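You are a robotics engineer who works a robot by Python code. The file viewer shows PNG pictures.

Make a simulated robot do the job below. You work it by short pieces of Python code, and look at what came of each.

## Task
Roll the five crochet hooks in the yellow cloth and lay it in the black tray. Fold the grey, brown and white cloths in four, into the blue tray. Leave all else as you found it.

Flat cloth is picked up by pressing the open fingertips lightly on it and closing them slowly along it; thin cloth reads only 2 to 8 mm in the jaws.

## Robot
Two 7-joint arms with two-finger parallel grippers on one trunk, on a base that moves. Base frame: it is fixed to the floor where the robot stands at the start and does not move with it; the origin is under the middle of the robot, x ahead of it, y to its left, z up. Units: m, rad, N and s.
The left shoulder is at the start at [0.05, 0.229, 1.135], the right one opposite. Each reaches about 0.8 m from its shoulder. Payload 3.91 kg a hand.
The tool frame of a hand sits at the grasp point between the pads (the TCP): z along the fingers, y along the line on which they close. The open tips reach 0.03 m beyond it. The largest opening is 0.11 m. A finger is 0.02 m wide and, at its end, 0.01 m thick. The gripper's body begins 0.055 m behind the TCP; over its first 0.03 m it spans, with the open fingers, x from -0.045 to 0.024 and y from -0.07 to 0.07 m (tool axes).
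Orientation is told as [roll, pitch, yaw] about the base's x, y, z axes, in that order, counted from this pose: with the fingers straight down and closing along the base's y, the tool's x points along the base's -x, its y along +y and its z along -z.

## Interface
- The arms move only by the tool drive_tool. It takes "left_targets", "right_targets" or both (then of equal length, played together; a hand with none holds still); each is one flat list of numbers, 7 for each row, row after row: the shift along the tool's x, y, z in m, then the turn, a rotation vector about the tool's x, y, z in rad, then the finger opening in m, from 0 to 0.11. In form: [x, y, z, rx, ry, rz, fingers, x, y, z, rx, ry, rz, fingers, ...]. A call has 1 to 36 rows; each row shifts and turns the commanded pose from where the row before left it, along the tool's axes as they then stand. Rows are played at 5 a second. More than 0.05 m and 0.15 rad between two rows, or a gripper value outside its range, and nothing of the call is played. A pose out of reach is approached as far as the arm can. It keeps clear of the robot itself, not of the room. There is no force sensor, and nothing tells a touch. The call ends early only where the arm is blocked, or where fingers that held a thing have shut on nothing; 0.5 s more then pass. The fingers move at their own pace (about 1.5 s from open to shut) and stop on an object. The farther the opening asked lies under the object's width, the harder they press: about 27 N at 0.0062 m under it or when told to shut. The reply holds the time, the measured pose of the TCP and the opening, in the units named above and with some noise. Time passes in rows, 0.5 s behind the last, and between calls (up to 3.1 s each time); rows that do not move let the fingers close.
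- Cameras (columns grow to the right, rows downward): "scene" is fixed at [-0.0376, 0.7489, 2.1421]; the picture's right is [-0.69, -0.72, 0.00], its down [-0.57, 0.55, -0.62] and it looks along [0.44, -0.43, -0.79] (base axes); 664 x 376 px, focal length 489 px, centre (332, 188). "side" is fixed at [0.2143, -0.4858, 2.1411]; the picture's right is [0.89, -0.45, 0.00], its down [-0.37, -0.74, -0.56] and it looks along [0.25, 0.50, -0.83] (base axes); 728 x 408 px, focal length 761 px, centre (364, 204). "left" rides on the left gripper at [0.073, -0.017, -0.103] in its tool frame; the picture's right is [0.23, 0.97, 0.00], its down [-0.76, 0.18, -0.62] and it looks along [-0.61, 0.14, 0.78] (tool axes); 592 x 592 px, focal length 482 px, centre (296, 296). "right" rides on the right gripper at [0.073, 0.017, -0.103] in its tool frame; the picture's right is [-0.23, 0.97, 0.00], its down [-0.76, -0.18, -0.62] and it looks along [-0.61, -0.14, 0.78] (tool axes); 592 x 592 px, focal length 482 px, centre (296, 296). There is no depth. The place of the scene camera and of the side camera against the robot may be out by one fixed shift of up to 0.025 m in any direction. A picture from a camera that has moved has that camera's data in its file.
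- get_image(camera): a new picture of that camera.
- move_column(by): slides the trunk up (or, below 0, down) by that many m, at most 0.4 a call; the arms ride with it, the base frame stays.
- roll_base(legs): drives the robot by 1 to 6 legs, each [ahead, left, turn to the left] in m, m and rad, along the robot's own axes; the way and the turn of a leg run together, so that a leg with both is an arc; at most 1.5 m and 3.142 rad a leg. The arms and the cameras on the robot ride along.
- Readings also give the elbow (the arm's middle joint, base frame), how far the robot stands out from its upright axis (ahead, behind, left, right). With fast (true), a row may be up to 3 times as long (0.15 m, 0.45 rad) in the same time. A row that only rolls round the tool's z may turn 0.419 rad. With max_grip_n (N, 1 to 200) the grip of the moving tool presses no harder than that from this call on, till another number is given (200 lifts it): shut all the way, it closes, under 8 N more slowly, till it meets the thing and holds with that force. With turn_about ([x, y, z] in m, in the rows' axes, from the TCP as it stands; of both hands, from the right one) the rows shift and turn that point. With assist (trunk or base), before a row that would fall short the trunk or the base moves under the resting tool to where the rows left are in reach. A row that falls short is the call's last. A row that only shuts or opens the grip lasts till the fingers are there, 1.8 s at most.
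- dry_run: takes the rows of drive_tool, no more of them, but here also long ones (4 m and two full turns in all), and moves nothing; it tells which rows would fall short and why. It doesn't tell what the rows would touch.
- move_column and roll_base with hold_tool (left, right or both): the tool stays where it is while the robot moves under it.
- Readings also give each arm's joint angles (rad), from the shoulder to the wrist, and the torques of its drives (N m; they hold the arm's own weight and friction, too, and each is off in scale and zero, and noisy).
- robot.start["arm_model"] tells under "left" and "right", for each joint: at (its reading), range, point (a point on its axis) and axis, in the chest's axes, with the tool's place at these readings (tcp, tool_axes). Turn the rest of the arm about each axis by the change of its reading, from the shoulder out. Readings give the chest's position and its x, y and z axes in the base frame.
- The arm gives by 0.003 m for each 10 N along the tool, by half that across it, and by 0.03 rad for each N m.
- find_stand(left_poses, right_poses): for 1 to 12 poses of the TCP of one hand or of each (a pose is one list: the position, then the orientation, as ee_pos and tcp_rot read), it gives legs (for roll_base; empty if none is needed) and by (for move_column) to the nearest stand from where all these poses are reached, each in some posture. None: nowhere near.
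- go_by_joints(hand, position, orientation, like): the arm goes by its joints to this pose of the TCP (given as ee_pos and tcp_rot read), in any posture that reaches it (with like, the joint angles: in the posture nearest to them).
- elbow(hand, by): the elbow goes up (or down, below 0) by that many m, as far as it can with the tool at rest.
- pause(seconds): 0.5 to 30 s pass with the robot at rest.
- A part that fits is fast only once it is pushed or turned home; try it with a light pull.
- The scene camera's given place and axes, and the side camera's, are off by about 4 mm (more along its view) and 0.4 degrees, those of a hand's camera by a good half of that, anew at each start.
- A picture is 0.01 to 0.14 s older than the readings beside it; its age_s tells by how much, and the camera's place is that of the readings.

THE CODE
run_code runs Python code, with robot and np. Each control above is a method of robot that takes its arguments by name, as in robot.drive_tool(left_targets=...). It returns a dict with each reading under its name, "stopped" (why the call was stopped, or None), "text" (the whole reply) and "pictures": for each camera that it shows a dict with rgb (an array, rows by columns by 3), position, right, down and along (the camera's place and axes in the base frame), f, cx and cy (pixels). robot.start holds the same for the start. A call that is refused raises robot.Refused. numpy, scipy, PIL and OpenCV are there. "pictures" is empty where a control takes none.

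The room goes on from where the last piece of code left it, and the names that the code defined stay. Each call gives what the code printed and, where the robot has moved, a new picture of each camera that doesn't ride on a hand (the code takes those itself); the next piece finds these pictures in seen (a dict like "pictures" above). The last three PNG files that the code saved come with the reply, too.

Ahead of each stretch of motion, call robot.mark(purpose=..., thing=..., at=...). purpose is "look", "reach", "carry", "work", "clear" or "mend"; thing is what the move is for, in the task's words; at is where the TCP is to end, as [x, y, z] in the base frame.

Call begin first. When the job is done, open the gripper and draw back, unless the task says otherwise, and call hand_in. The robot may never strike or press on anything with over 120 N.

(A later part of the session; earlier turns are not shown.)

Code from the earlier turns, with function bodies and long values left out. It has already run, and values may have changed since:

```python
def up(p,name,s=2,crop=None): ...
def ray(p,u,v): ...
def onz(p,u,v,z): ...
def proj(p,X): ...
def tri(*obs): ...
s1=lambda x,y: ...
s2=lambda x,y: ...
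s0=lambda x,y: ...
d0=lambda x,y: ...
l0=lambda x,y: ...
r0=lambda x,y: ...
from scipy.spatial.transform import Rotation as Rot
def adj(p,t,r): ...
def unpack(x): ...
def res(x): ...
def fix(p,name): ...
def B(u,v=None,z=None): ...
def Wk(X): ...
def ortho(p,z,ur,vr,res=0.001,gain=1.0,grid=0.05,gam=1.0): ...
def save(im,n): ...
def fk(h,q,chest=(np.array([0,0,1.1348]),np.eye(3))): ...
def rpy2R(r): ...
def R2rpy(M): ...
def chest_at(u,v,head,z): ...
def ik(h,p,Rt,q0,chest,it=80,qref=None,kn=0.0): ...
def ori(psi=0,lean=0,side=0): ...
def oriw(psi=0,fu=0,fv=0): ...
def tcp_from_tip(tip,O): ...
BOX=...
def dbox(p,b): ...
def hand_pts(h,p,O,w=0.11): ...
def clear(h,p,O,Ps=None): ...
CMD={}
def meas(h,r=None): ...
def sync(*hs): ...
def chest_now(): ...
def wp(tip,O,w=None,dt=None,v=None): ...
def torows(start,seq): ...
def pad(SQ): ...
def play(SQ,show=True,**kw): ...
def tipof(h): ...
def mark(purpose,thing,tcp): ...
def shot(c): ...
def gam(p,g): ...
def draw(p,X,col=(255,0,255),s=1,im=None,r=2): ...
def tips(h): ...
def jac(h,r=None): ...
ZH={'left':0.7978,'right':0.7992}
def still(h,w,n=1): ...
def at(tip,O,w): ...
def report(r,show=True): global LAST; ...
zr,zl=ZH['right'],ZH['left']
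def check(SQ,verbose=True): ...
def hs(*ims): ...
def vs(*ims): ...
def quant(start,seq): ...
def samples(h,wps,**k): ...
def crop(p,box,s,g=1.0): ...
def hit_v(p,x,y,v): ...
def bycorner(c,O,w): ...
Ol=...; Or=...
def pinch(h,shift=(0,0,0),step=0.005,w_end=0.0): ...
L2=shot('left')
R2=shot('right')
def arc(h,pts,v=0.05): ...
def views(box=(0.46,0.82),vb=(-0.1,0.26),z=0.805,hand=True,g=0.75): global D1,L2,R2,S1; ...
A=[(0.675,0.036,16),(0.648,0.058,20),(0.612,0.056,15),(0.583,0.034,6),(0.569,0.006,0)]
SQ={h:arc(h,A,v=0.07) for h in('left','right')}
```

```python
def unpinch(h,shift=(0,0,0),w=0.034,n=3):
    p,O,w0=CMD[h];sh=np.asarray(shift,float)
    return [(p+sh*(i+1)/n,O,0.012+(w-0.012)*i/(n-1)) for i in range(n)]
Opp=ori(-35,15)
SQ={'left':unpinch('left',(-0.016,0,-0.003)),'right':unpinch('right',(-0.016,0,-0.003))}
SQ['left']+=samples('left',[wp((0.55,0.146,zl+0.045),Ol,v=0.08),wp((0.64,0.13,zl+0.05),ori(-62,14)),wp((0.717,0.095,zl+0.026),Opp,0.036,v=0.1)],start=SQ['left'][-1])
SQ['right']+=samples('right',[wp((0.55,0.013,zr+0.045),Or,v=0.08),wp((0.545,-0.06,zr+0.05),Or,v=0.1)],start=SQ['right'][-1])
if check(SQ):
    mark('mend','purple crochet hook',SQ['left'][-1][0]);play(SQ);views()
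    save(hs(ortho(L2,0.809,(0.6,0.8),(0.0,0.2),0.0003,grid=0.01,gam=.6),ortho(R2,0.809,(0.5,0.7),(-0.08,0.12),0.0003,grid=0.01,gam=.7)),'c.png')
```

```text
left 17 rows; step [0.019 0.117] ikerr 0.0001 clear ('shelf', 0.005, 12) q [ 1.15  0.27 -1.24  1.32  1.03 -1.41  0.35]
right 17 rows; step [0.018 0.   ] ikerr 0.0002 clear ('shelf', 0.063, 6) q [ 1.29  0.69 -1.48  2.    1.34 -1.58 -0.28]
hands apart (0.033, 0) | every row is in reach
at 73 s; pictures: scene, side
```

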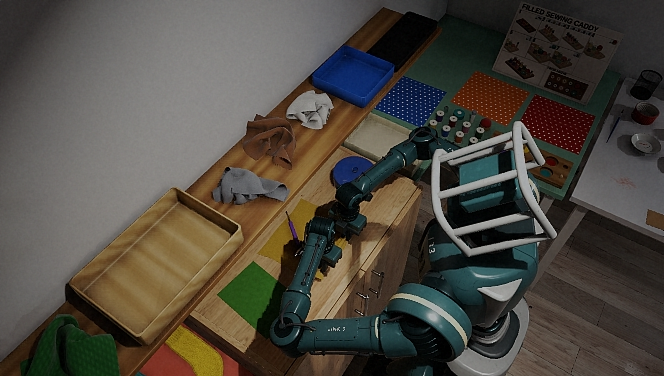

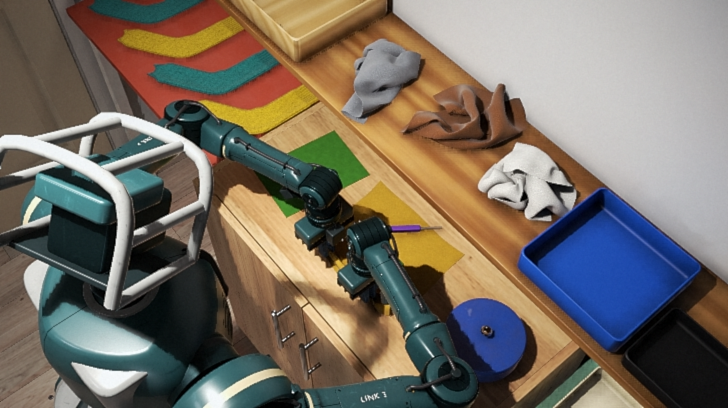

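```python
BOX['shelf']=((0.655,-0.75,1.106),(0.9,1.2,1.126))
SQ={'left':unpinch('left',(-0.016,0,-0.003)),'right':unpinch('right',(-0.016,0,-0.003))}
SQ['left']+=samples('left',[wp((0.55,0.146,zl+0.045),Ol,v=0.08),wp((0.65,0.13,zl+0.045),oriw(-62,19,-6)),wp((0.717,0.095,zl+0.026),Opp,0.036,v=0.1)],start=SQ['left'][-1])
SQ['right']+=samples('right',[wp((0.55,0.013,zr+0.045),Or,v=0.08),wp((0.545,-0.06,zr+0.05),Or,v=0.1)],start=SQ['right'][-1])
if check(SQ):
    mark('mend','purple crochet hook',SQ['left'][-1][0]);play(SQ);views()
    save(hs(ortho(L2,0.809,(0.6,0.8),(0.0,0.2),0.0003,grid=0.01,gam=.6),ortho(R2,0.809,(0.5,0.7),(-0.08,0.12),0.0003,grid=0.01,gam=.7)),'c.png')
```

```text
left 17 rows; step [0.019 0.119] ikerr 0.0002 clear ('shelf', 0.016, 14) q [ 1.13  0.27 -1.21  1.32  1.01 -1.43  0.34]
right 17 rows; step [0.018 0.   ] ikerr 0.0002 clear ('shelf', 0.064, 6) q [ 1.29  0.69 -1.48  2.    1.34 -1.58 -0.28]
hands apart (0.033, 0) | every row is in reach
t 77.1 stopped: None | chest [0.154 0.069 1.136]
  left tip [0.7173 0.0944 0.8234] err [ 0.3 -0.5 -0.4] rot 0.005 w 0.0336 elbow [0.48 0.36 1.01] q [ 1.13  0.27 -1.21  1.32  1.01 -1.43  0.35] tq [14.24, -0.71, 5.55, 3.3] ('shelf', 0.02)
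  right tip [ 0.5455 -0.0599  0.8499] err [0.3 0.  0.7] rot 0.005 w 0.0339 elbow [ 0.44 -0.34  1.07] q [ 1.28  0.7  -1.46  2.01  1.34 -1.59 -0.27] tq [11.24, -0.31, 6.58, 0.03] ('shelf', 0.066)
at 77 s; pictures: scene, side, a.png, b.png, c.png
```

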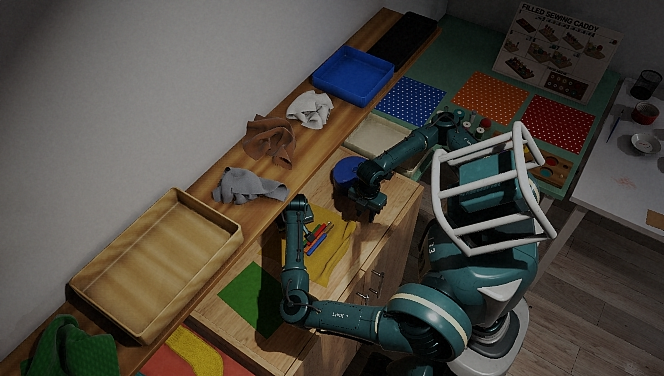

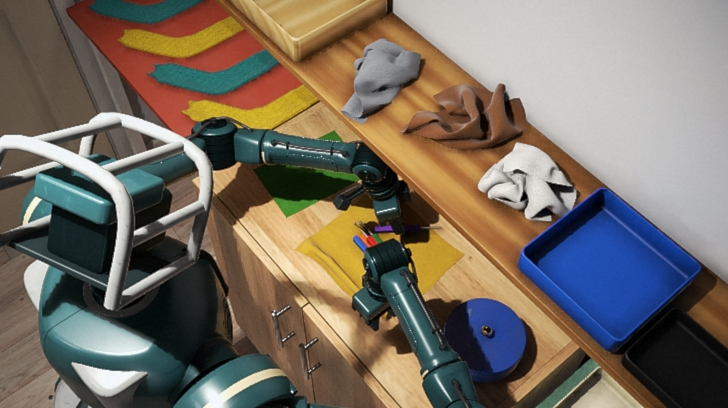

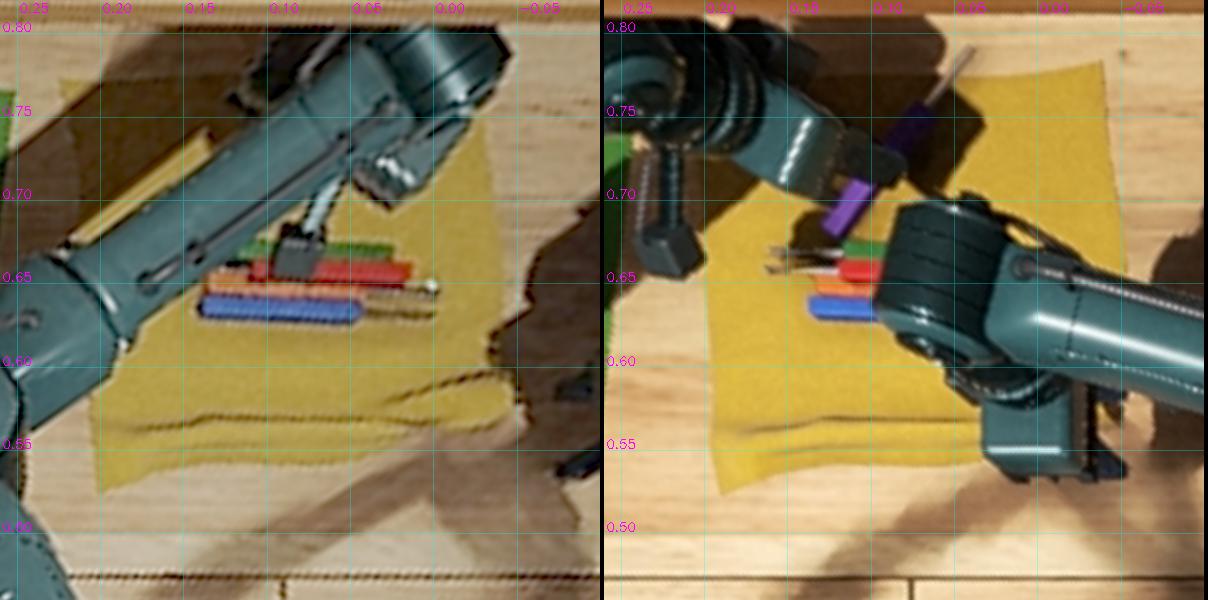

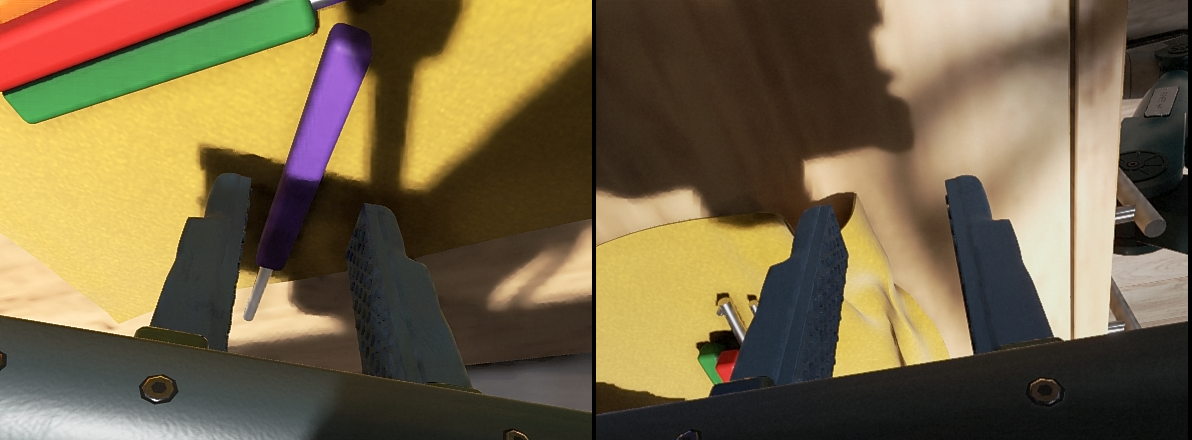

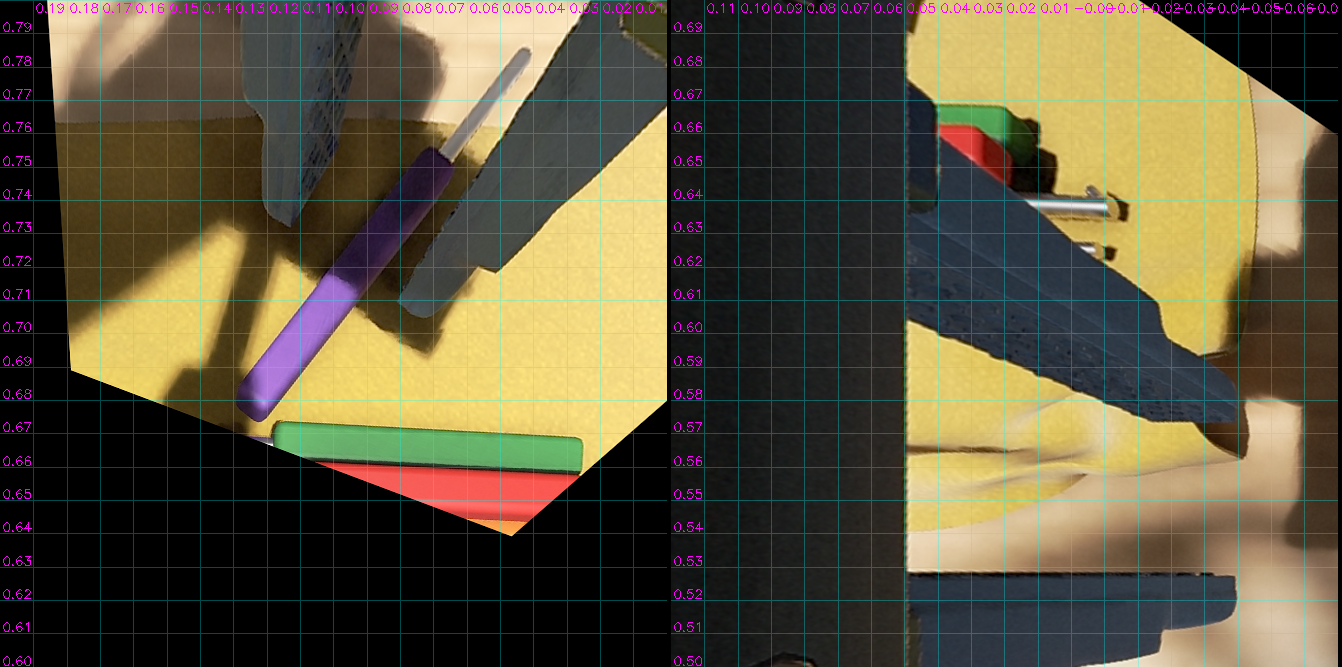

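```python
Opp=ori(-36.5,15)
SQ={'left':samples('left',[wp((0.7135,0.094,zl+0.0052),Opp,v=0.04)])}
if check(SQ):
    mark('mend','purple crochet hook',SQ['left'][-1][0]);play(SQ)
    p,O=meas('left')
    if (p-CMD['left'][0])[2]<0.001:
        play({'left':still('left',0.005)})
    L2=shot('left');save(gam(L2,0.7)['rgb'],'a.png')
```

```text
left 5 rows; step [0.007 0.009] ikerr 0.0001 clear ('shelf', 0.022, 0) q [ 1.1   0.27 -1.23  1.31  1.   -1.39  0.32]
hands apart (0.077, 4) | every row is in reach
t 78.6 stopped: None | chest [0.154 0.069 1.136]
  left tip [0.7137 0.0938 0.8031] err [ 0.2 -0.1  0.1] rot 0.003 w 0.0336 elbow [0.48 0.36 1.  ] q [ 1.1   0.27 -1.23  1.31  1.   -1.39  0.32] tq [13.99, -0.43, 5.49, 3.21] ('shelf', 0.04)
  right tip [ 0.5455 -0.0599  0.8499] err [0.3 0.  0.7] rot 0.005 w 0.0339 elbow [ 0.44 -0.34  1.07] q [ 1.28  0.7  -1.46  2.01  1.34 -1.59 -0.27] tq [11.41, -0.44, 6.42, 0.01] ('shelf', 0.066)
t 79.7 stopped: None | chest [0.154 0.069 1.136]
  left tip [0.7136 0.0939 0.8033] err [ 0.1 -0.1  0.3] rot 0.003 w 0.0109 elbow [0.48 0.36 1.  ] q [ 1.1   0.27 -1.22  1.31  1.   -1.39  0.32] tq [14.38, -0.55, 5.22, 3.1] ('shelf', 0.04)
  right tip [ 0.5455 -0.0599  0.8499] err [0.3 0.  0.7] rot 0.005 w 0.0339 elbow [ 0.44 -0.34  1.07] q [ 1.28  0.7  -1.46  2.01  1.34 -1.59 -0.27] tq [11.62, -0.3, 6.42, 0.11] ('shelf', 0.066)
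at 80 s; pictures: scene, side, a.png
```

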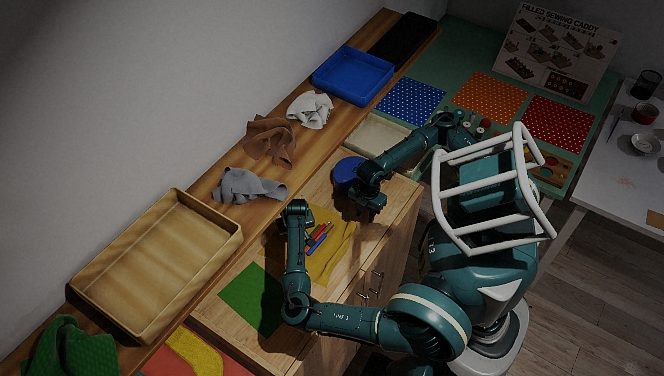

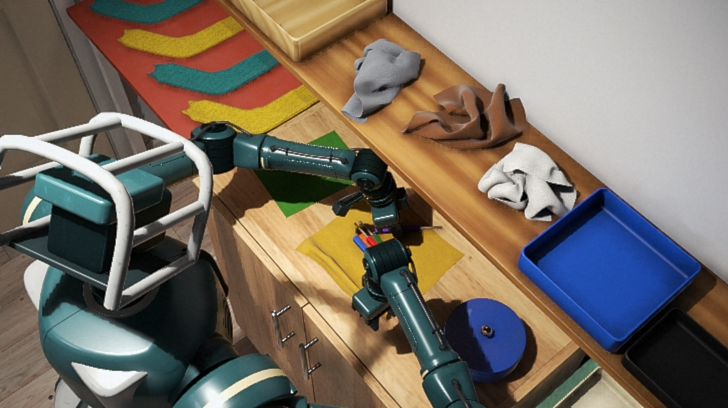

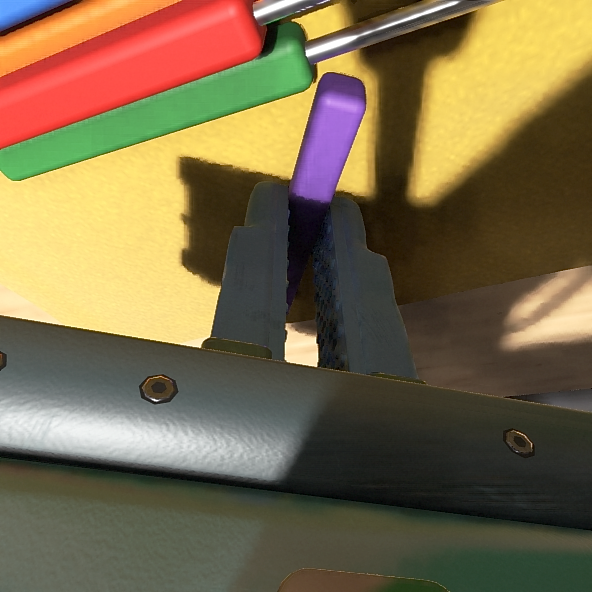

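```python
Opl=ori(-90,15)
def tip_more(O,fu=0,fv=0): return Rot.from_rotvec(np.radians([fv,-fu,0])).as_matrix()@O
SQ={'left':samples('left',[wp((0.712,0.094,zl+0.03),tip_more(ori(-42,15),4),v=0.05),wp((0.685,0.092,zl+0.041),tip_more(ori(-65,15),12)),wp((0.635,0.088,zl+0.038),tip_more(Opl,5),v=0.07)])}
if check(SQ):
    mark('mend','purple crochet hook',SQ['left'][-1][0]);play(SQ);views()
    save(hs(gam(L2,0.7)['rgb'],ortho(L2,0.815,(0.56,0.72),(0.0,0.2),0.0003,grid=0.01,gam=.6)),'b.png')
```

```text
left 12 rows; step [0.011 0.118] ikerr 0.0001 clear ('shelf', 0.019, 3) q [ 1.16  0.43 -1.3   1.63  1.23 -1.4  -0.45]
hands apart (0.056, 5) | every row is in reach
t 82.4 stopped: None | chest [0.154 0.069 1.136]
  left tip [0.6357 0.0875 0.836 ] err [ 0.8 -0.5  0.2] rot 0.005 w 0.0109 elbow [0.47 0.41 1.02] q [ 1.16  0.42 -1.3   1.62  1.24 -1.4  -0.46] tq [13.95, -0.61, 5.96, 2.07] ('shelf', 0.019)
  right tip [ 0.5454 -0.06    0.8499] err [ 0.3 -0.1  0.7] rot 0.005 w 0.0339 elbow [ 0.44 -0.34  1.07] q [ 1.28  0.7  -1.46  2.01  1.34 -1.59 -0.27] tq [11.44, -0.6, 6.35, 0.03] ('shelf', 0.066)
at 82 s; pictures: scene, side, a.png, b.png
```

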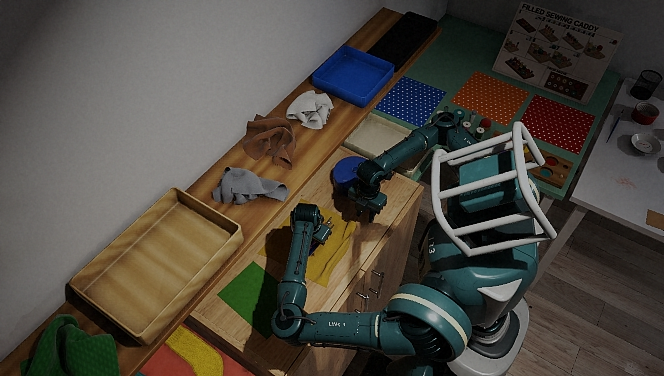

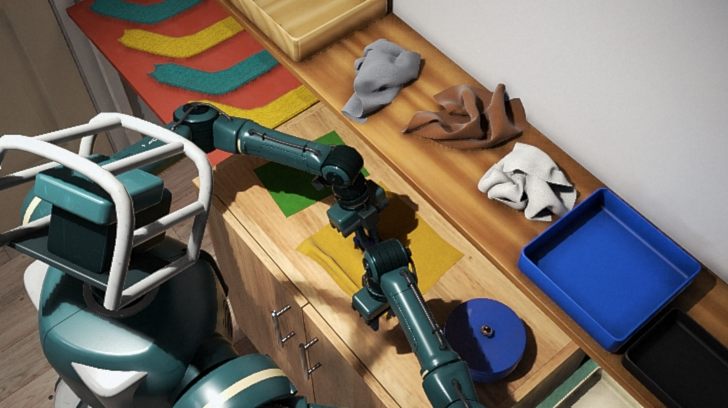

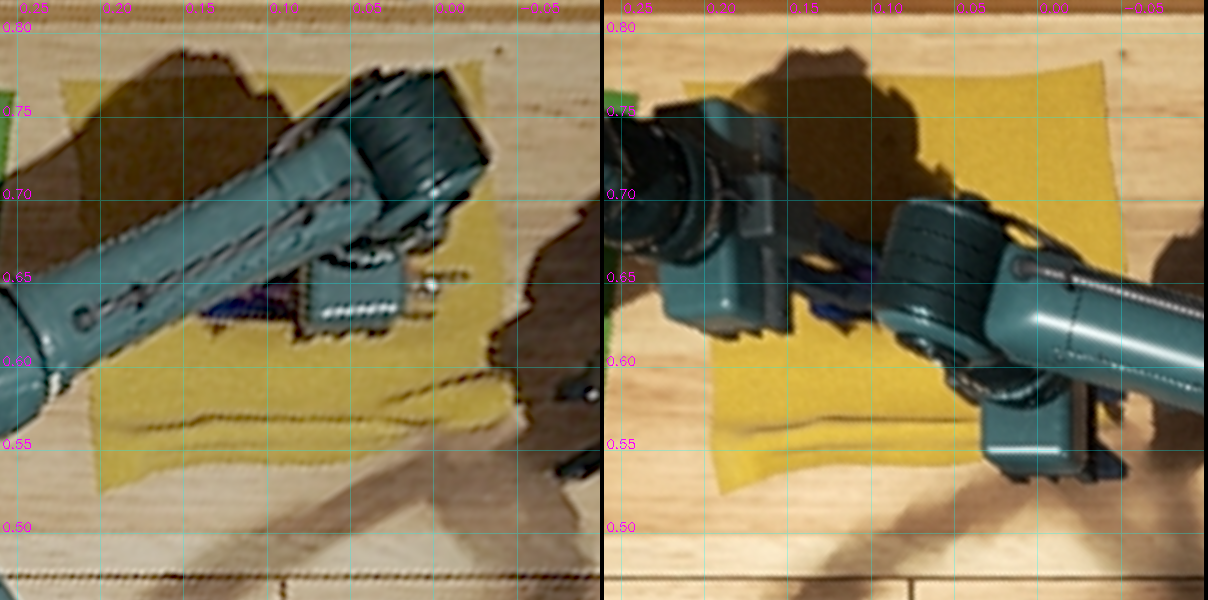

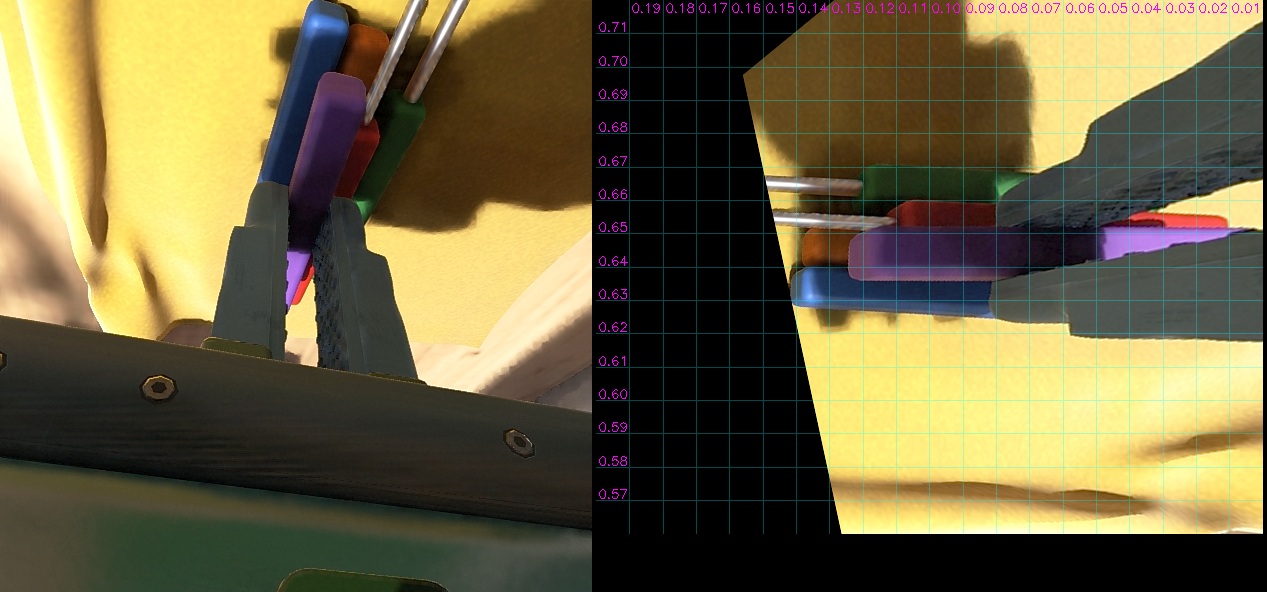

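```python
Opl=ori(-92.5,15)
SQ={'left':samples('left',[wp((0.6358,0.088,zl+0.026),tip_more(Opl,2),v=0.03)])}
SQ['left']+=[SQ['left'][-1]]+[SQ['left'][-1][:2]+(0.018,)]*2
if check(SQ):
    mark('mend','purple crochet hook',SQ['left'][-1][0]);play(SQ)
    L3=shot('left')
    SQ={'left':samples('left',[wp((0.634,0.089,zl+0.04),tip_more(Opl,5),0.018,v=0.05),wp((0.552,0.146,zl+0.035),Ol,0.034,v=0.1)]),
        'right':samples('right',[wp((0.56,0.013,zr+0.035),Or,0.034,v=0.1)],delay=0.7)}
    if check(SQ):
        mark('reach','yellow cloth',SQ['right'][-1][0]);play(SQ);views()
        save(hs(gam(L3,0.7)['rgb'][:440],ortho(L2,0.802,(0.5,0.7),(0.04,0.24),0.0004,grid=0.01),ortho(R2,0.803,(0.5,0.7),(-0.08,0.12),0.0004,grid=0.01)),'a.png')
```

```text
left 8 rows; step [0.004 0.023] ikerr 0.0001 clear ('shelf', 0.02, 0) q [ 1.15  0.4  -1.31  1.55  1.28 -1.41 -0.54]
hands apart (0.083, 0) | every row is in reach
t 84.3 stopped: None | chest [0.154 0.069 1.136]
  left tip [0.6365 0.0888 0.8244] err [0.6 0.8 0.6] rot 0.002 w 0.0179 elbow [0.47 0.4  1.02] q [ 1.15  0.4  -1.3   1.55  1.28 -1.4  -0.54] tq [12.41, -0.02, 5.24, 2.27] ('shelf', 0.023)
  right tip [ 0.5454 -0.0599  0.8499] err [0.2 0.1 0.7] rot 0.005 w 0.0339 elbow [ 0.44 -0.34  1.07] q [ 1.28  0.7  -1.46  2.01  1.34 -1.59 -0.27] tq [11.65, -0.21, 6.3, 0.09] ('shelf', 0.066)
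left 10 rows; step [0.018 0.052] ikerr 0.0001 clear ('shelf', 0.02, 1) q [ 1.18  0.52 -1.39  1.9   1.24 -1.66 -0.23]
right 10 rows; step [0.018 0.   ] ikerr 0.0001 clear ('shelf', 0.058, 9) q [ 1.27  0.45 -1.49  1.83  1.3  -1.59 -0.21]
hands apart (0.033, 9) | every row is in reach
t 86.8 stopped: None | chest [0.154 0.069 1.137]
  left tip [0.5523 0.1463 0.8327] err [ 0.3  0.4 -0.1] rot 0.006 w 0.0339 elbow [0.46 0.43 1.03] q [ 1.18  0.52 -1.4   1.9   1.25 -1.65 -0.23] tq [11.5, -0.38, 5.87, 1.82] ('shelf', 0.066)
  right tip [0.5609 0.0128 0.8343] err [ 0.7 -0.2  0.1] rot 0.004 w 0.0339 elbow [ 0.48 -0.28  1.05] q [ 1.27  0.45 -1.48  1.83  1.29 -1.59 -0.21] tq [13.01, -0.59, 6.6, 0.68] ('shelf', 0.058)
at 87 s; pictures: scene, side, b.png, a.png
```

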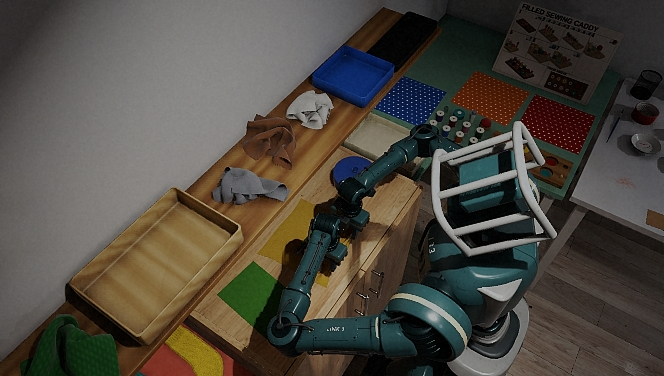

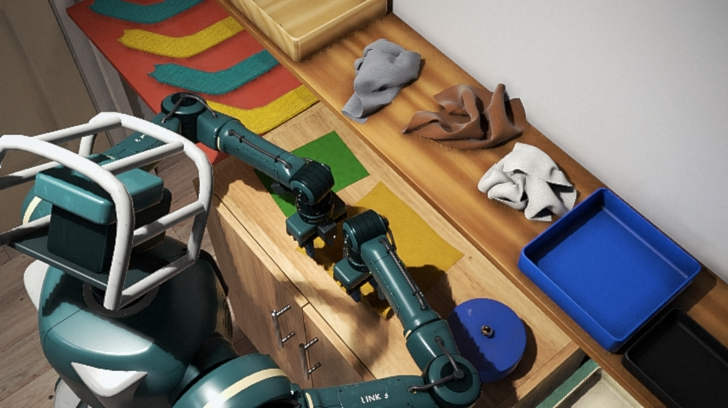

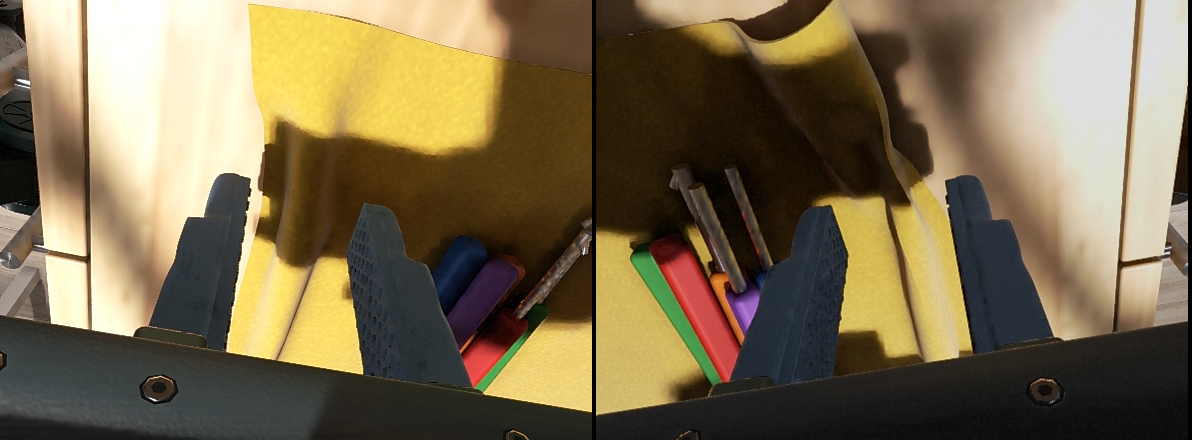

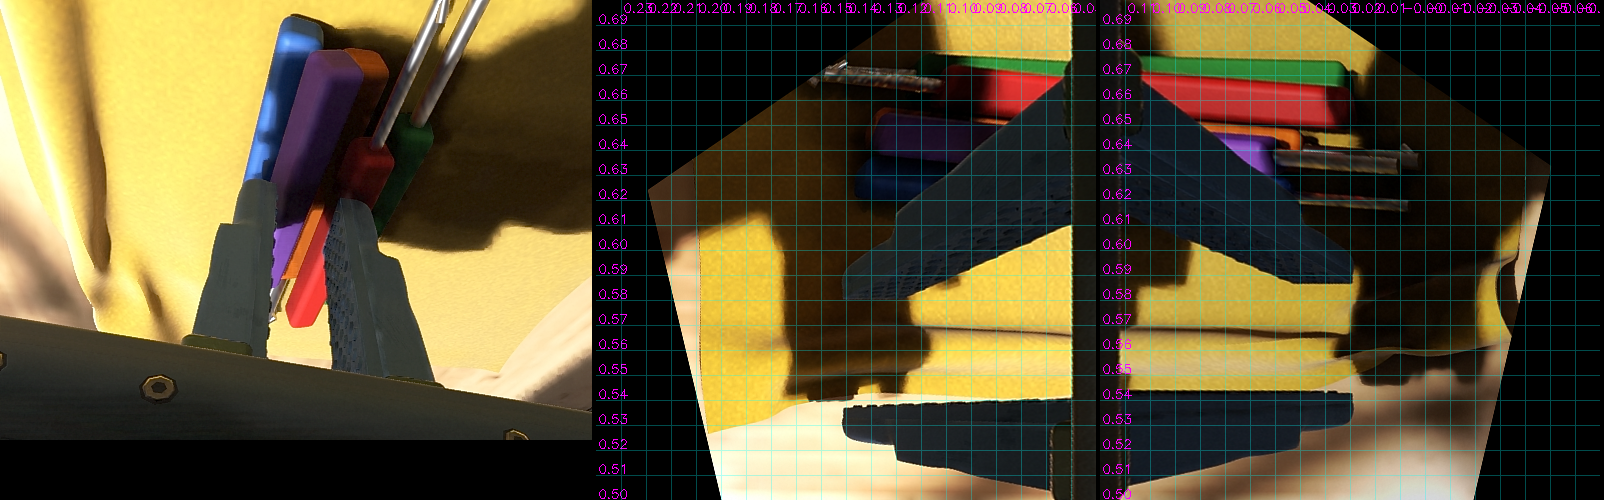

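```python
Og=ori(-92.5)
SQ={'right':samples('right',[wp((0.562,-0.04,zr+0.035),Or,v=0.1)]),
    'left':samples('left',[wp((0.60,0.10,zl+0.04),tip_more(Og,6),0.072,dt=0.7),wp((0.641,0.08,zl+0.036),tip_more(Og,9),0.072,dt=0.5),wp((0.641,0.08,zl+0.005),Og,0.072,v=0.05)])}
if check(SQ):
    mark('mend','crochet hooks',SQ['left'][-1][0]);play(SQ)
    L2=shot('left');save(gam(L2,0.7)['rgb'],'a.png')
```

```text
right 12 rows; step [0.018 0.   ] ikerr 0.0 clear ('shelf', 0.056, 4) q [ 1.26  0.61 -1.48  1.9   1.31 -1.57 -0.29]
left 12 rows; step [0.017 0.046] ikerr 0.0002 clear ('shelf', 0.024, 7) q [ 1.22  0.21 -1.42  1.35  1.22 -1.56 -0.49]
hands apart (0.03, 6) | every row is in reach
t 89.5 stopped: None | chest [0.154 0.069 1.137]
  left tip [0.6411 0.0804 0.8025] err [ 0.1  0.4 -0.3] rot 0.003 w 0.0722 elbow [0.49 0.34 1.03] q [ 1.21  0.21 -1.42  1.35  1.21 -1.57 -0.49] tq [13.71, -1.47, 5.47, 2.16] ('shelf', 0.035)
  right tip [ 0.5629 -0.0407  0.8346] err [ 0.8 -0.8  0.4] rot 0.005 w 0.0339 elbow [ 0.46 -0.32  1.06] q [ 1.27  0.61 -1.48  1.9   1.31 -1.56 -0.29] tq [11.96, -0.48, 6.64, 0.32] ('shelf', 0.056)
at 89 s; pictures: scene, side, a.png
```

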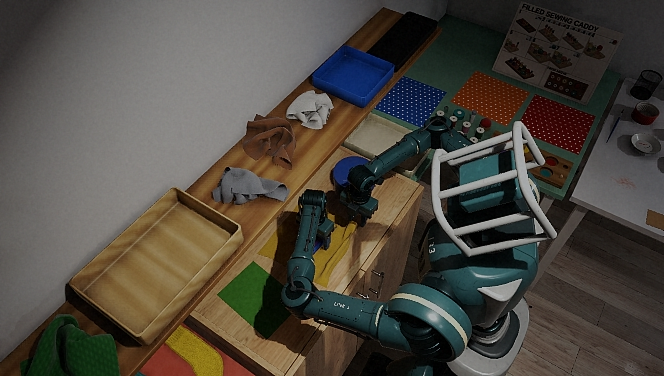

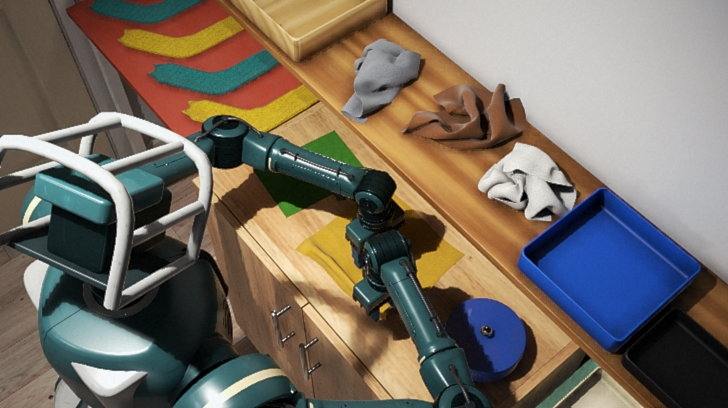

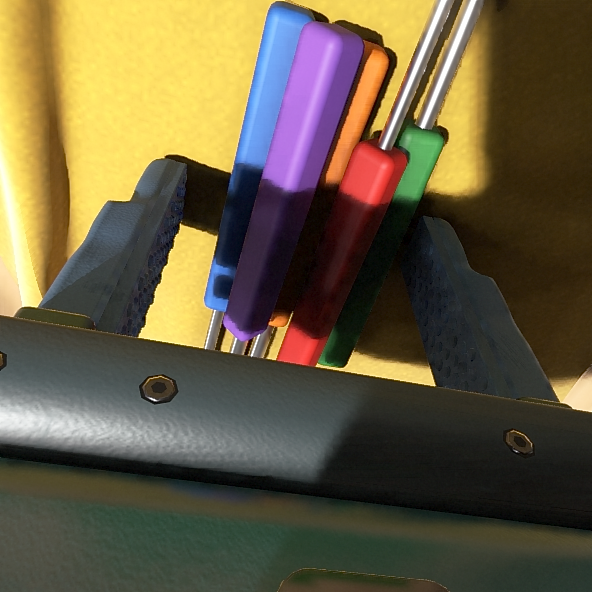

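```python
p,O,w=CMD['left']
ws=[0.066,0.060,0.056,0.052,0.048,0.044,0.040]
SQ={'left':[(p+np.array([-0.0075,0,0])*(i+1)/len(ws),O,x) for i,x in enumerate(ws)]}
mark('mend','crochet hooks',SQ['left'][-1][0]);play(SQ)
L2=shot('left');save(gam(L2,0.7)['rgb'],'a.png')
```

```text
t 90.9 stopped: None | chest [0.154 0.069 1.137]
  left tip [0.6343 0.0805 0.8025] err [ 0.6  0.5 -0.3] rot 0.006 w 0.0397 elbow [0.49 0.35 1.03] q [ 1.2   0.22 -1.42  1.39  1.2  -1.57 -0.47] tq [13.76, -0.54, 5.53, 2.42] ('shelf', 0.036)
  right tip [ 0.5629 -0.0407  0.8346] err [ 0.8 -0.8  0.4] rot 0.005 w 0.0339 elbow [ 0.46 -0.32  1.06] q [ 1.27  0.61 -1.48  1.9   1.31 -1.56 -0.29] tq [12.05, -0.38, 6.49, 0.28] ('shelf', 0.056)
at 91 s; pictures: scene, side, a.png
```

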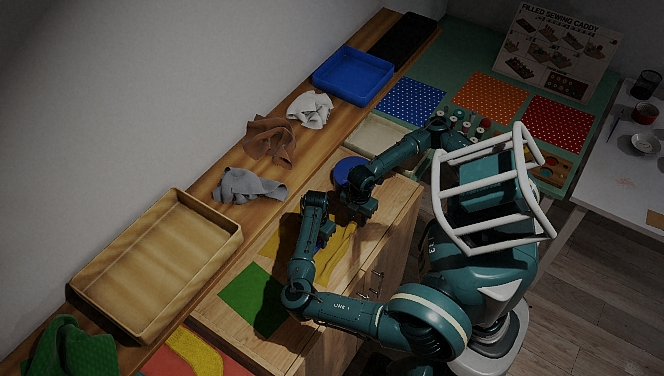

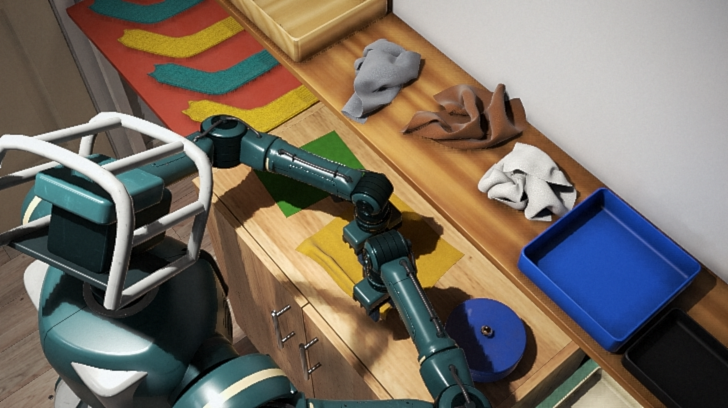

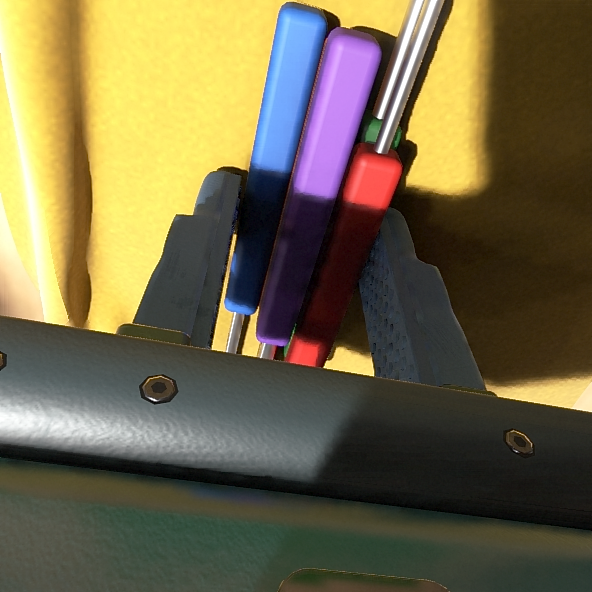

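```python
SQ={'left':still('left',0.05,1)}
SQ['left']+=samples('left',[wp((0.6335,0.08,zl+0.034),tip_more(Og,5),0.05,v=0.06),wp((0.54,0.15,zl+0.03),Ol,0.032,v=0.12),wp((0.54,0.15,zl-0.0007),Ol,0.032,v=0.04)],start=SQ['left'][-1])
SQ['right']=samples('right',[wp((0.546,0.024,zr+0.03),Or,0.034,v=0.1),wp((0.546,0.024,zr-0.0007),Or,0.034,v=0.04)],delay=1.2)
if check(SQ):
    mark('reach','yellow cloth',SQ['right'][-1][0]);play(SQ)
    L2=shot('left');R2=shot('right');save(hs(gam(L2,.7)['rgb'],gam(R2,.7)['rgb'])[:440],'b.png')
```

```text
left 16 rows; step [0.022 0.03 ] ikerr 0.0002 clear ('shelf', 0.022, 3) q [ 1.11  0.53 -1.43  1.91  1.16 -1.6  -0.23]
right 16 rows; step [0.019 0.   ] ikerr 0.0001 clear ('shelf', 0.056, 0) q [ 1.22  0.42 -1.55  1.82  1.23 -1.53 -0.17]
hands apart (0.026, 11) | every row is in reach
t 94.6 stopped: None | chest [0.154 0.069 1.137]
  left tip [0.5397 0.1503 0.7983] err [-0.3  0.3  1.2] rot 0.004 w 0.0317 elbow [0.45 0.44 1.02] q [ 1.12  0.54 -1.44  1.91  1.17 -1.6  -0.23] tq [10.58, -0.18, 4.64, 1.67] ('cab', 0.091)
  right tip [0.5465 0.0231 0.7998] err [ 0.3 -1.   1.3] rot 0.007 w 0.0339 elbow [ 0.48 -0.27  1.03] q [ 1.21  0.42 -1.54  1.82  1.22 -1.54 -0.17] tq [10.66, -0.76, 5.38, 0.44] ('shelf', 0.09)
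at 95 s; pictures: scene, side, b.png
```

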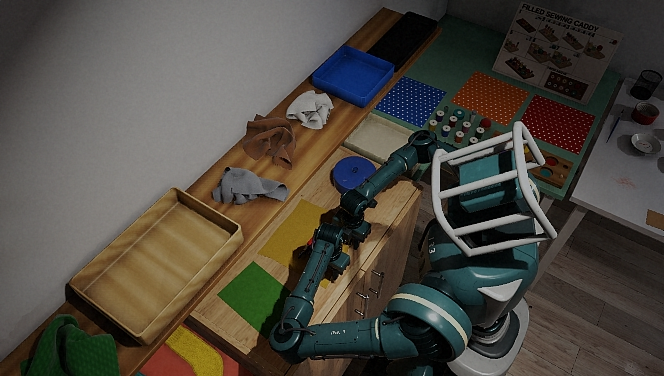

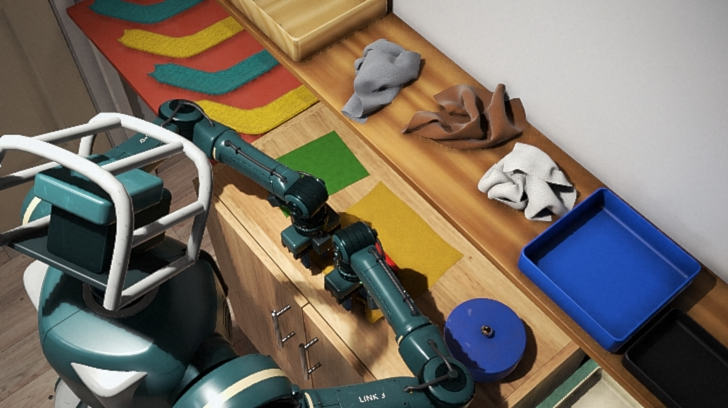

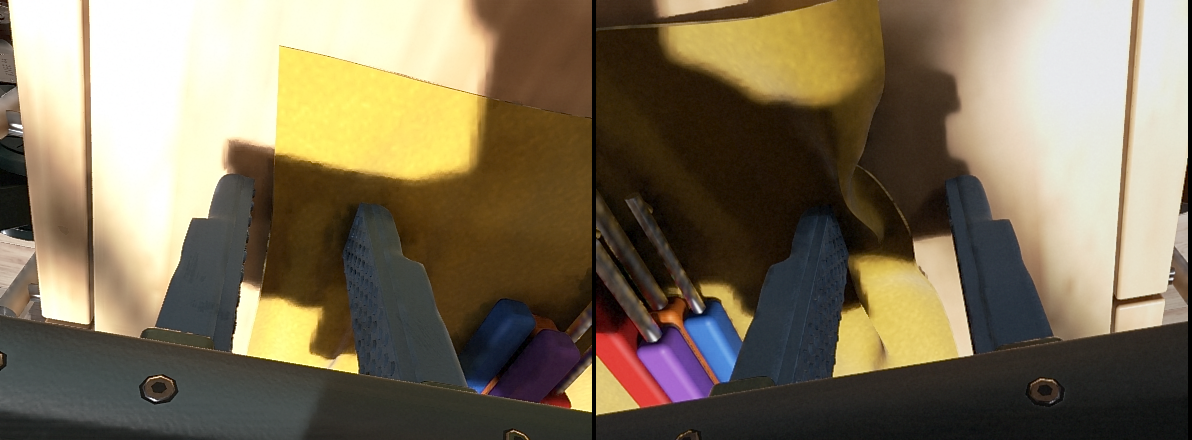

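```python
def pinch(h,shift=(0,0,0),step=0.005,w_end=0.0):
    p,O,w=CMD[h];ws=list(np.arange(w-step,0.0115,-step));n=len(ws)+1;sh=np.asarray(shift,float)
    seq=[(p+sh/n,O,w)]+[(p+sh*min(1,(i+2)/n),O,float(x)) for i,x in enumerate(ws)]
    return seq+[(p+sh,O,w_end)]
def padfront(SQ):
    n=max(len(s) for s in SQ.values());return {h:[CMD[h]]*(n-len(s))+list(s) for h,s in SQ.items()}
SQ=padfront({'left':pinch('left',(0.012,0,0)),'right':pinch('right',(0.012,0,0))})
mark('work','yellow cloth',SQ['right'][-1][0]);play(SQ)
L2=shot('left');R2=shot('right');save(hs(gam(L2,.7)['rgb'],gam(R2,.7)['rgb'])[:440],'b.png')
```

```text
t 101.2 stopped: None | chest [0.154 0.069 1.136]
  left tip [0.5526 0.1501 0.7983] err [0.5 0.2 1.2] rot 0.004 w 0.0032 elbow [0.46 0.44 1.02] q [ 1.13  0.52 -1.44  1.86  1.18 -1.59 -0.26] tq [10.82, 0.79, 4.76, 1.95] ('shelf', 0.086)
  right tip [0.5596 0.0237 0.8018] err [ 1.5 -0.3  3.3] rot 0.006 w 0.0027 elbow [ 0.48 -0.27  1.04] q [ 1.22  0.41 -1.53  1.78  1.23 -1.54 -0.21] tq [9.75, -1.03, 4.33, 0.14] ('shelf', 0.078)
at 101 s; pictures: scene, side, b.png
```

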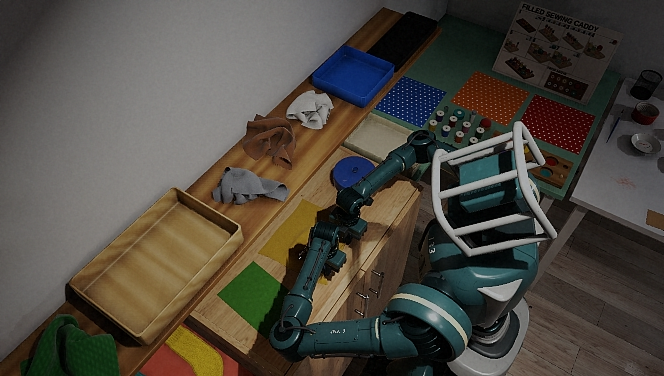

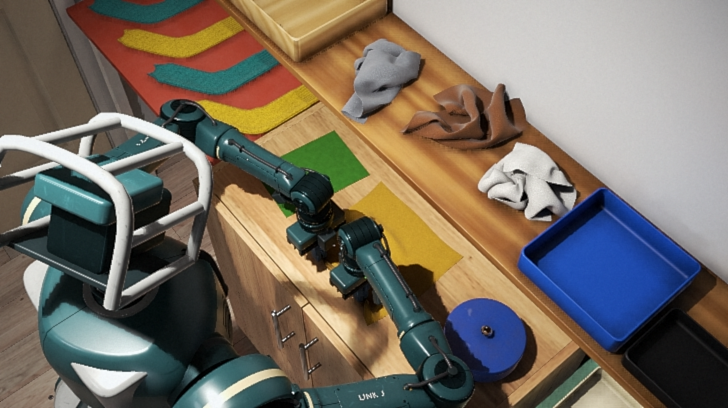

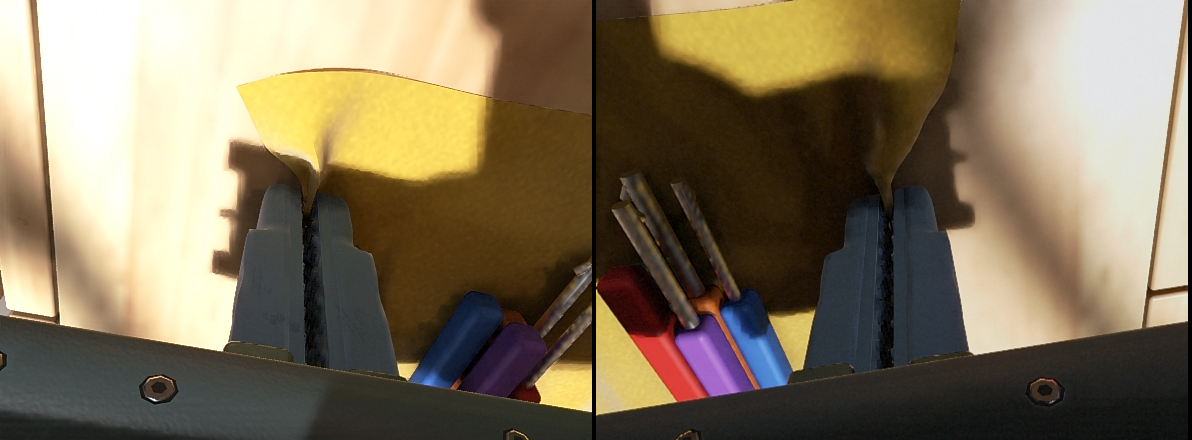

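```python
A=[(0.556,0.016,0),(0.574,0.040,6),(0.602,0.053,14),(0.631,0.052,18),(0.651,0.041,16),(0.661,0.030,12)]
A2=[(0.563,0.016,0),(0.578,0.037,6),(0.604,0.050,14),(0.631,0.049,18),(0.649,0.039,16),(0.658,0.030,12)]
SQ={'left':arc('left',A,v=0.06),'right':arc('right',A2,v=0.056)}
if check(SQ):
    mark('work','yellow cloth',SQ['right'][-1][0]);play(SQ);views()
```

```text
left 14 rows; step [0.011 0.056] ikerr 0.0002 clear ('shelf', 0.024, 13) q [ 1.23  0.46 -1.41  1.63  1.07 -1.5  -0.41]
right 14 rows; step [0.011 0.056] ikerr 0.0002 clear ('shelf', 0.025, 13) q [ 1.31  0.36 -1.52  1.58  1.13 -1.46 -0.34]
hands apart (0.026, 0) | every row is in reach
t 104.4 stopped: None | chest [0.154 0.069 1.136]
  left tip [0.6613 0.1499 0.8279] err [ 0.2 -0.1  0.1] rot 0.006 w 0.0032 elbow [0.48 0.42 1.04] q [ 1.23  0.46 -1.42  1.64  1.07 -1.5  -0.41] tq [13.06, 0.52, 6.01, 2.01] ('shelf', 0.025)
  right tip [0.6583 0.0237 0.8299] err [ 0.3 -0.3  0.7] rot 0.003 w 0.0026 elbow [ 0.49 -0.25  1.06] q [ 1.31  0.36 -1.52  1.58  1.13 -1.46 -0.34] tq [14.5, -1.01, 6.72, 0.07] ('shelf', 0.024)
at 104 s; pictures: scene, side, a.png, b.png
```

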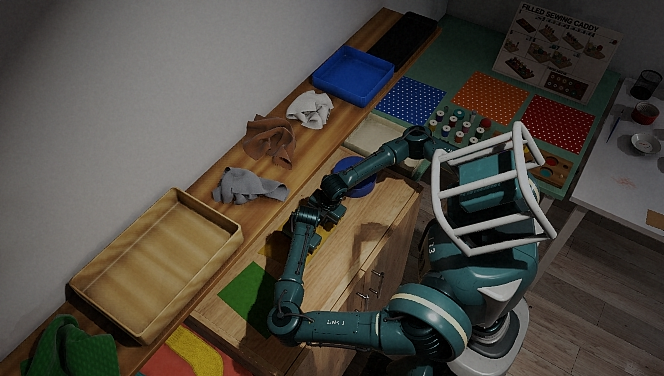

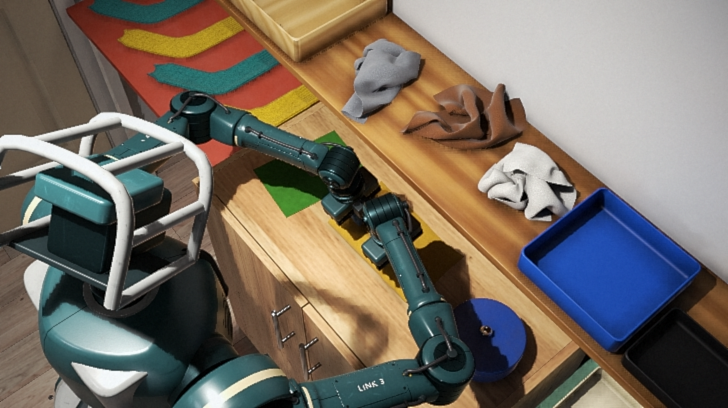

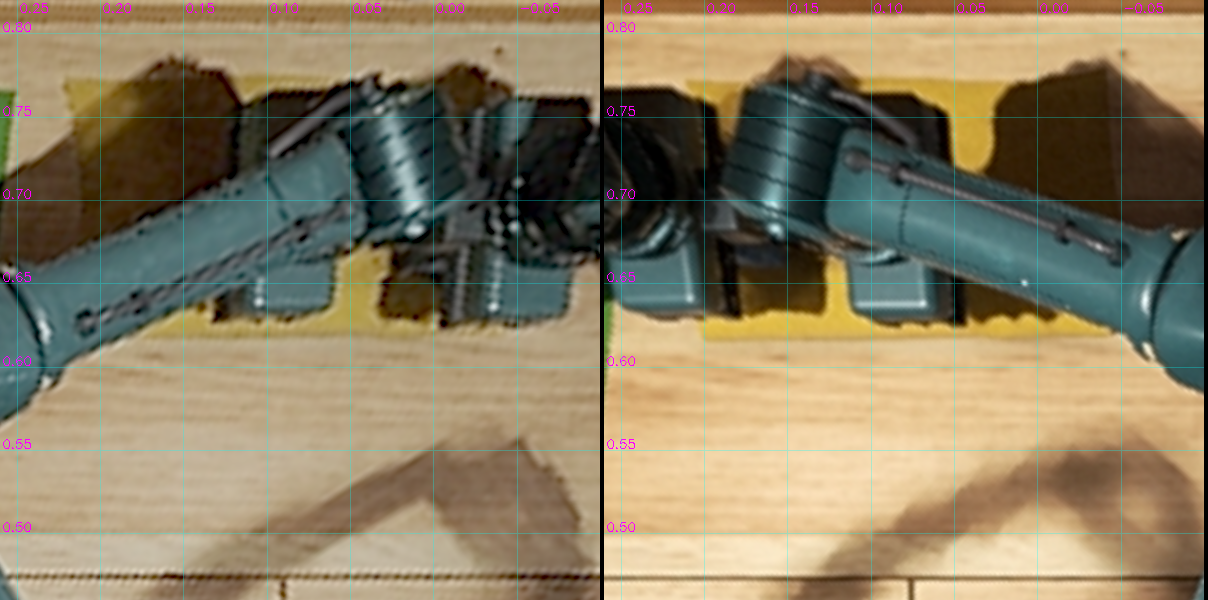

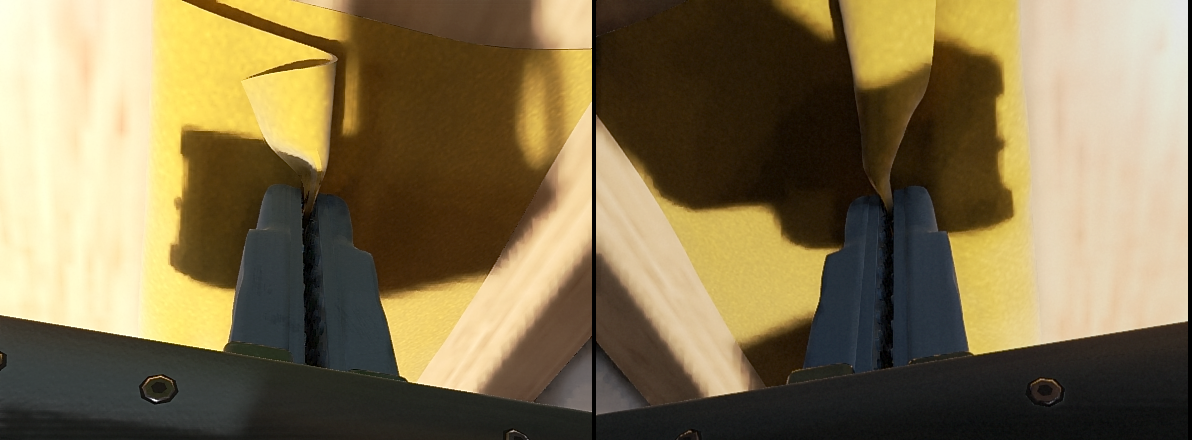

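```python
SQ={}
for h,psi,v2 in(('left',-90,0.145),('right',90,0.012)):
    t=tipof(h);z=ZH[h]
    s=still(h,0.017,1)
    s+=samples(h,[wp((t[0]+0.016,t[1],z+0.030),oriw(psi,12),0.017,v=0.04),wp((t[0]+0.032,t[1],z+0.019),oriw(psi,10),0.017,v=0.04),wp((0.72,v2,z+0.018),oriw(psi,6),0.034,v=0.07),wp((0.758,v2,z+0.012),oriw(psi,2),0.034,v=0.06)],start=s[-1])
    SQ[h]=s
if check(SQ):
    mark('reach','yellow cloth',SQ['right'][-1][0]);play(SQ);views()
    save(hs(ortho(L2,0.7995,(0.62,0.82),(0.04,0.24),0.0004,grid=0.01,gam=.6),ortho(R2,0.801,(0.62,0.82),(-0.08,0.12),0.0004,grid=0.01,gam=.6)),'c.png')
```

```text
left 14 rows; step [0.012 0.028] ikerr 0.0002 clear ('shelf', 0.018, 3) q [ 1.3   0.12 -1.38  0.81  1.25 -1.47 -0.9 ]
right 14 rows; step [0.013 0.026] ikerr 0.0002 clear ('shelf', 0.014, 12) q [ 1.34  0.06 -1.46  0.74  1.32 -1.44 -0.89]
hands apart (0.026, 0) | every row is in reach
t 107.9 stopped: None | chest [0.154 0.069 1.136]
  left tip [0.7578 0.145  0.8094] err [-0.4  0.1 -0.4] rot 0.008 w 0.0315 elbow [0.5  0.32 1.06] q [ 1.3   0.13 -1.37  0.82  1.23 -1.47 -0.89] tq [15.93, -0.12, 4.01, 2.17] ('shelf', 0.02)
  right tip [0.7581 0.0116 0.8117] err [ 0.1 -0.4  0.5] rot 0.004 w 0.0309 elbow [ 0.51 -0.16  1.07] q [ 1.33  0.06 -1.44  0.75  1.3  -1.45 -0.89] tq [17.09, -1.39, 4.59, 0.43] ('shelf', 0.014)
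at 108 s; pictures: scene, side, a.png, b.png, c.png
```

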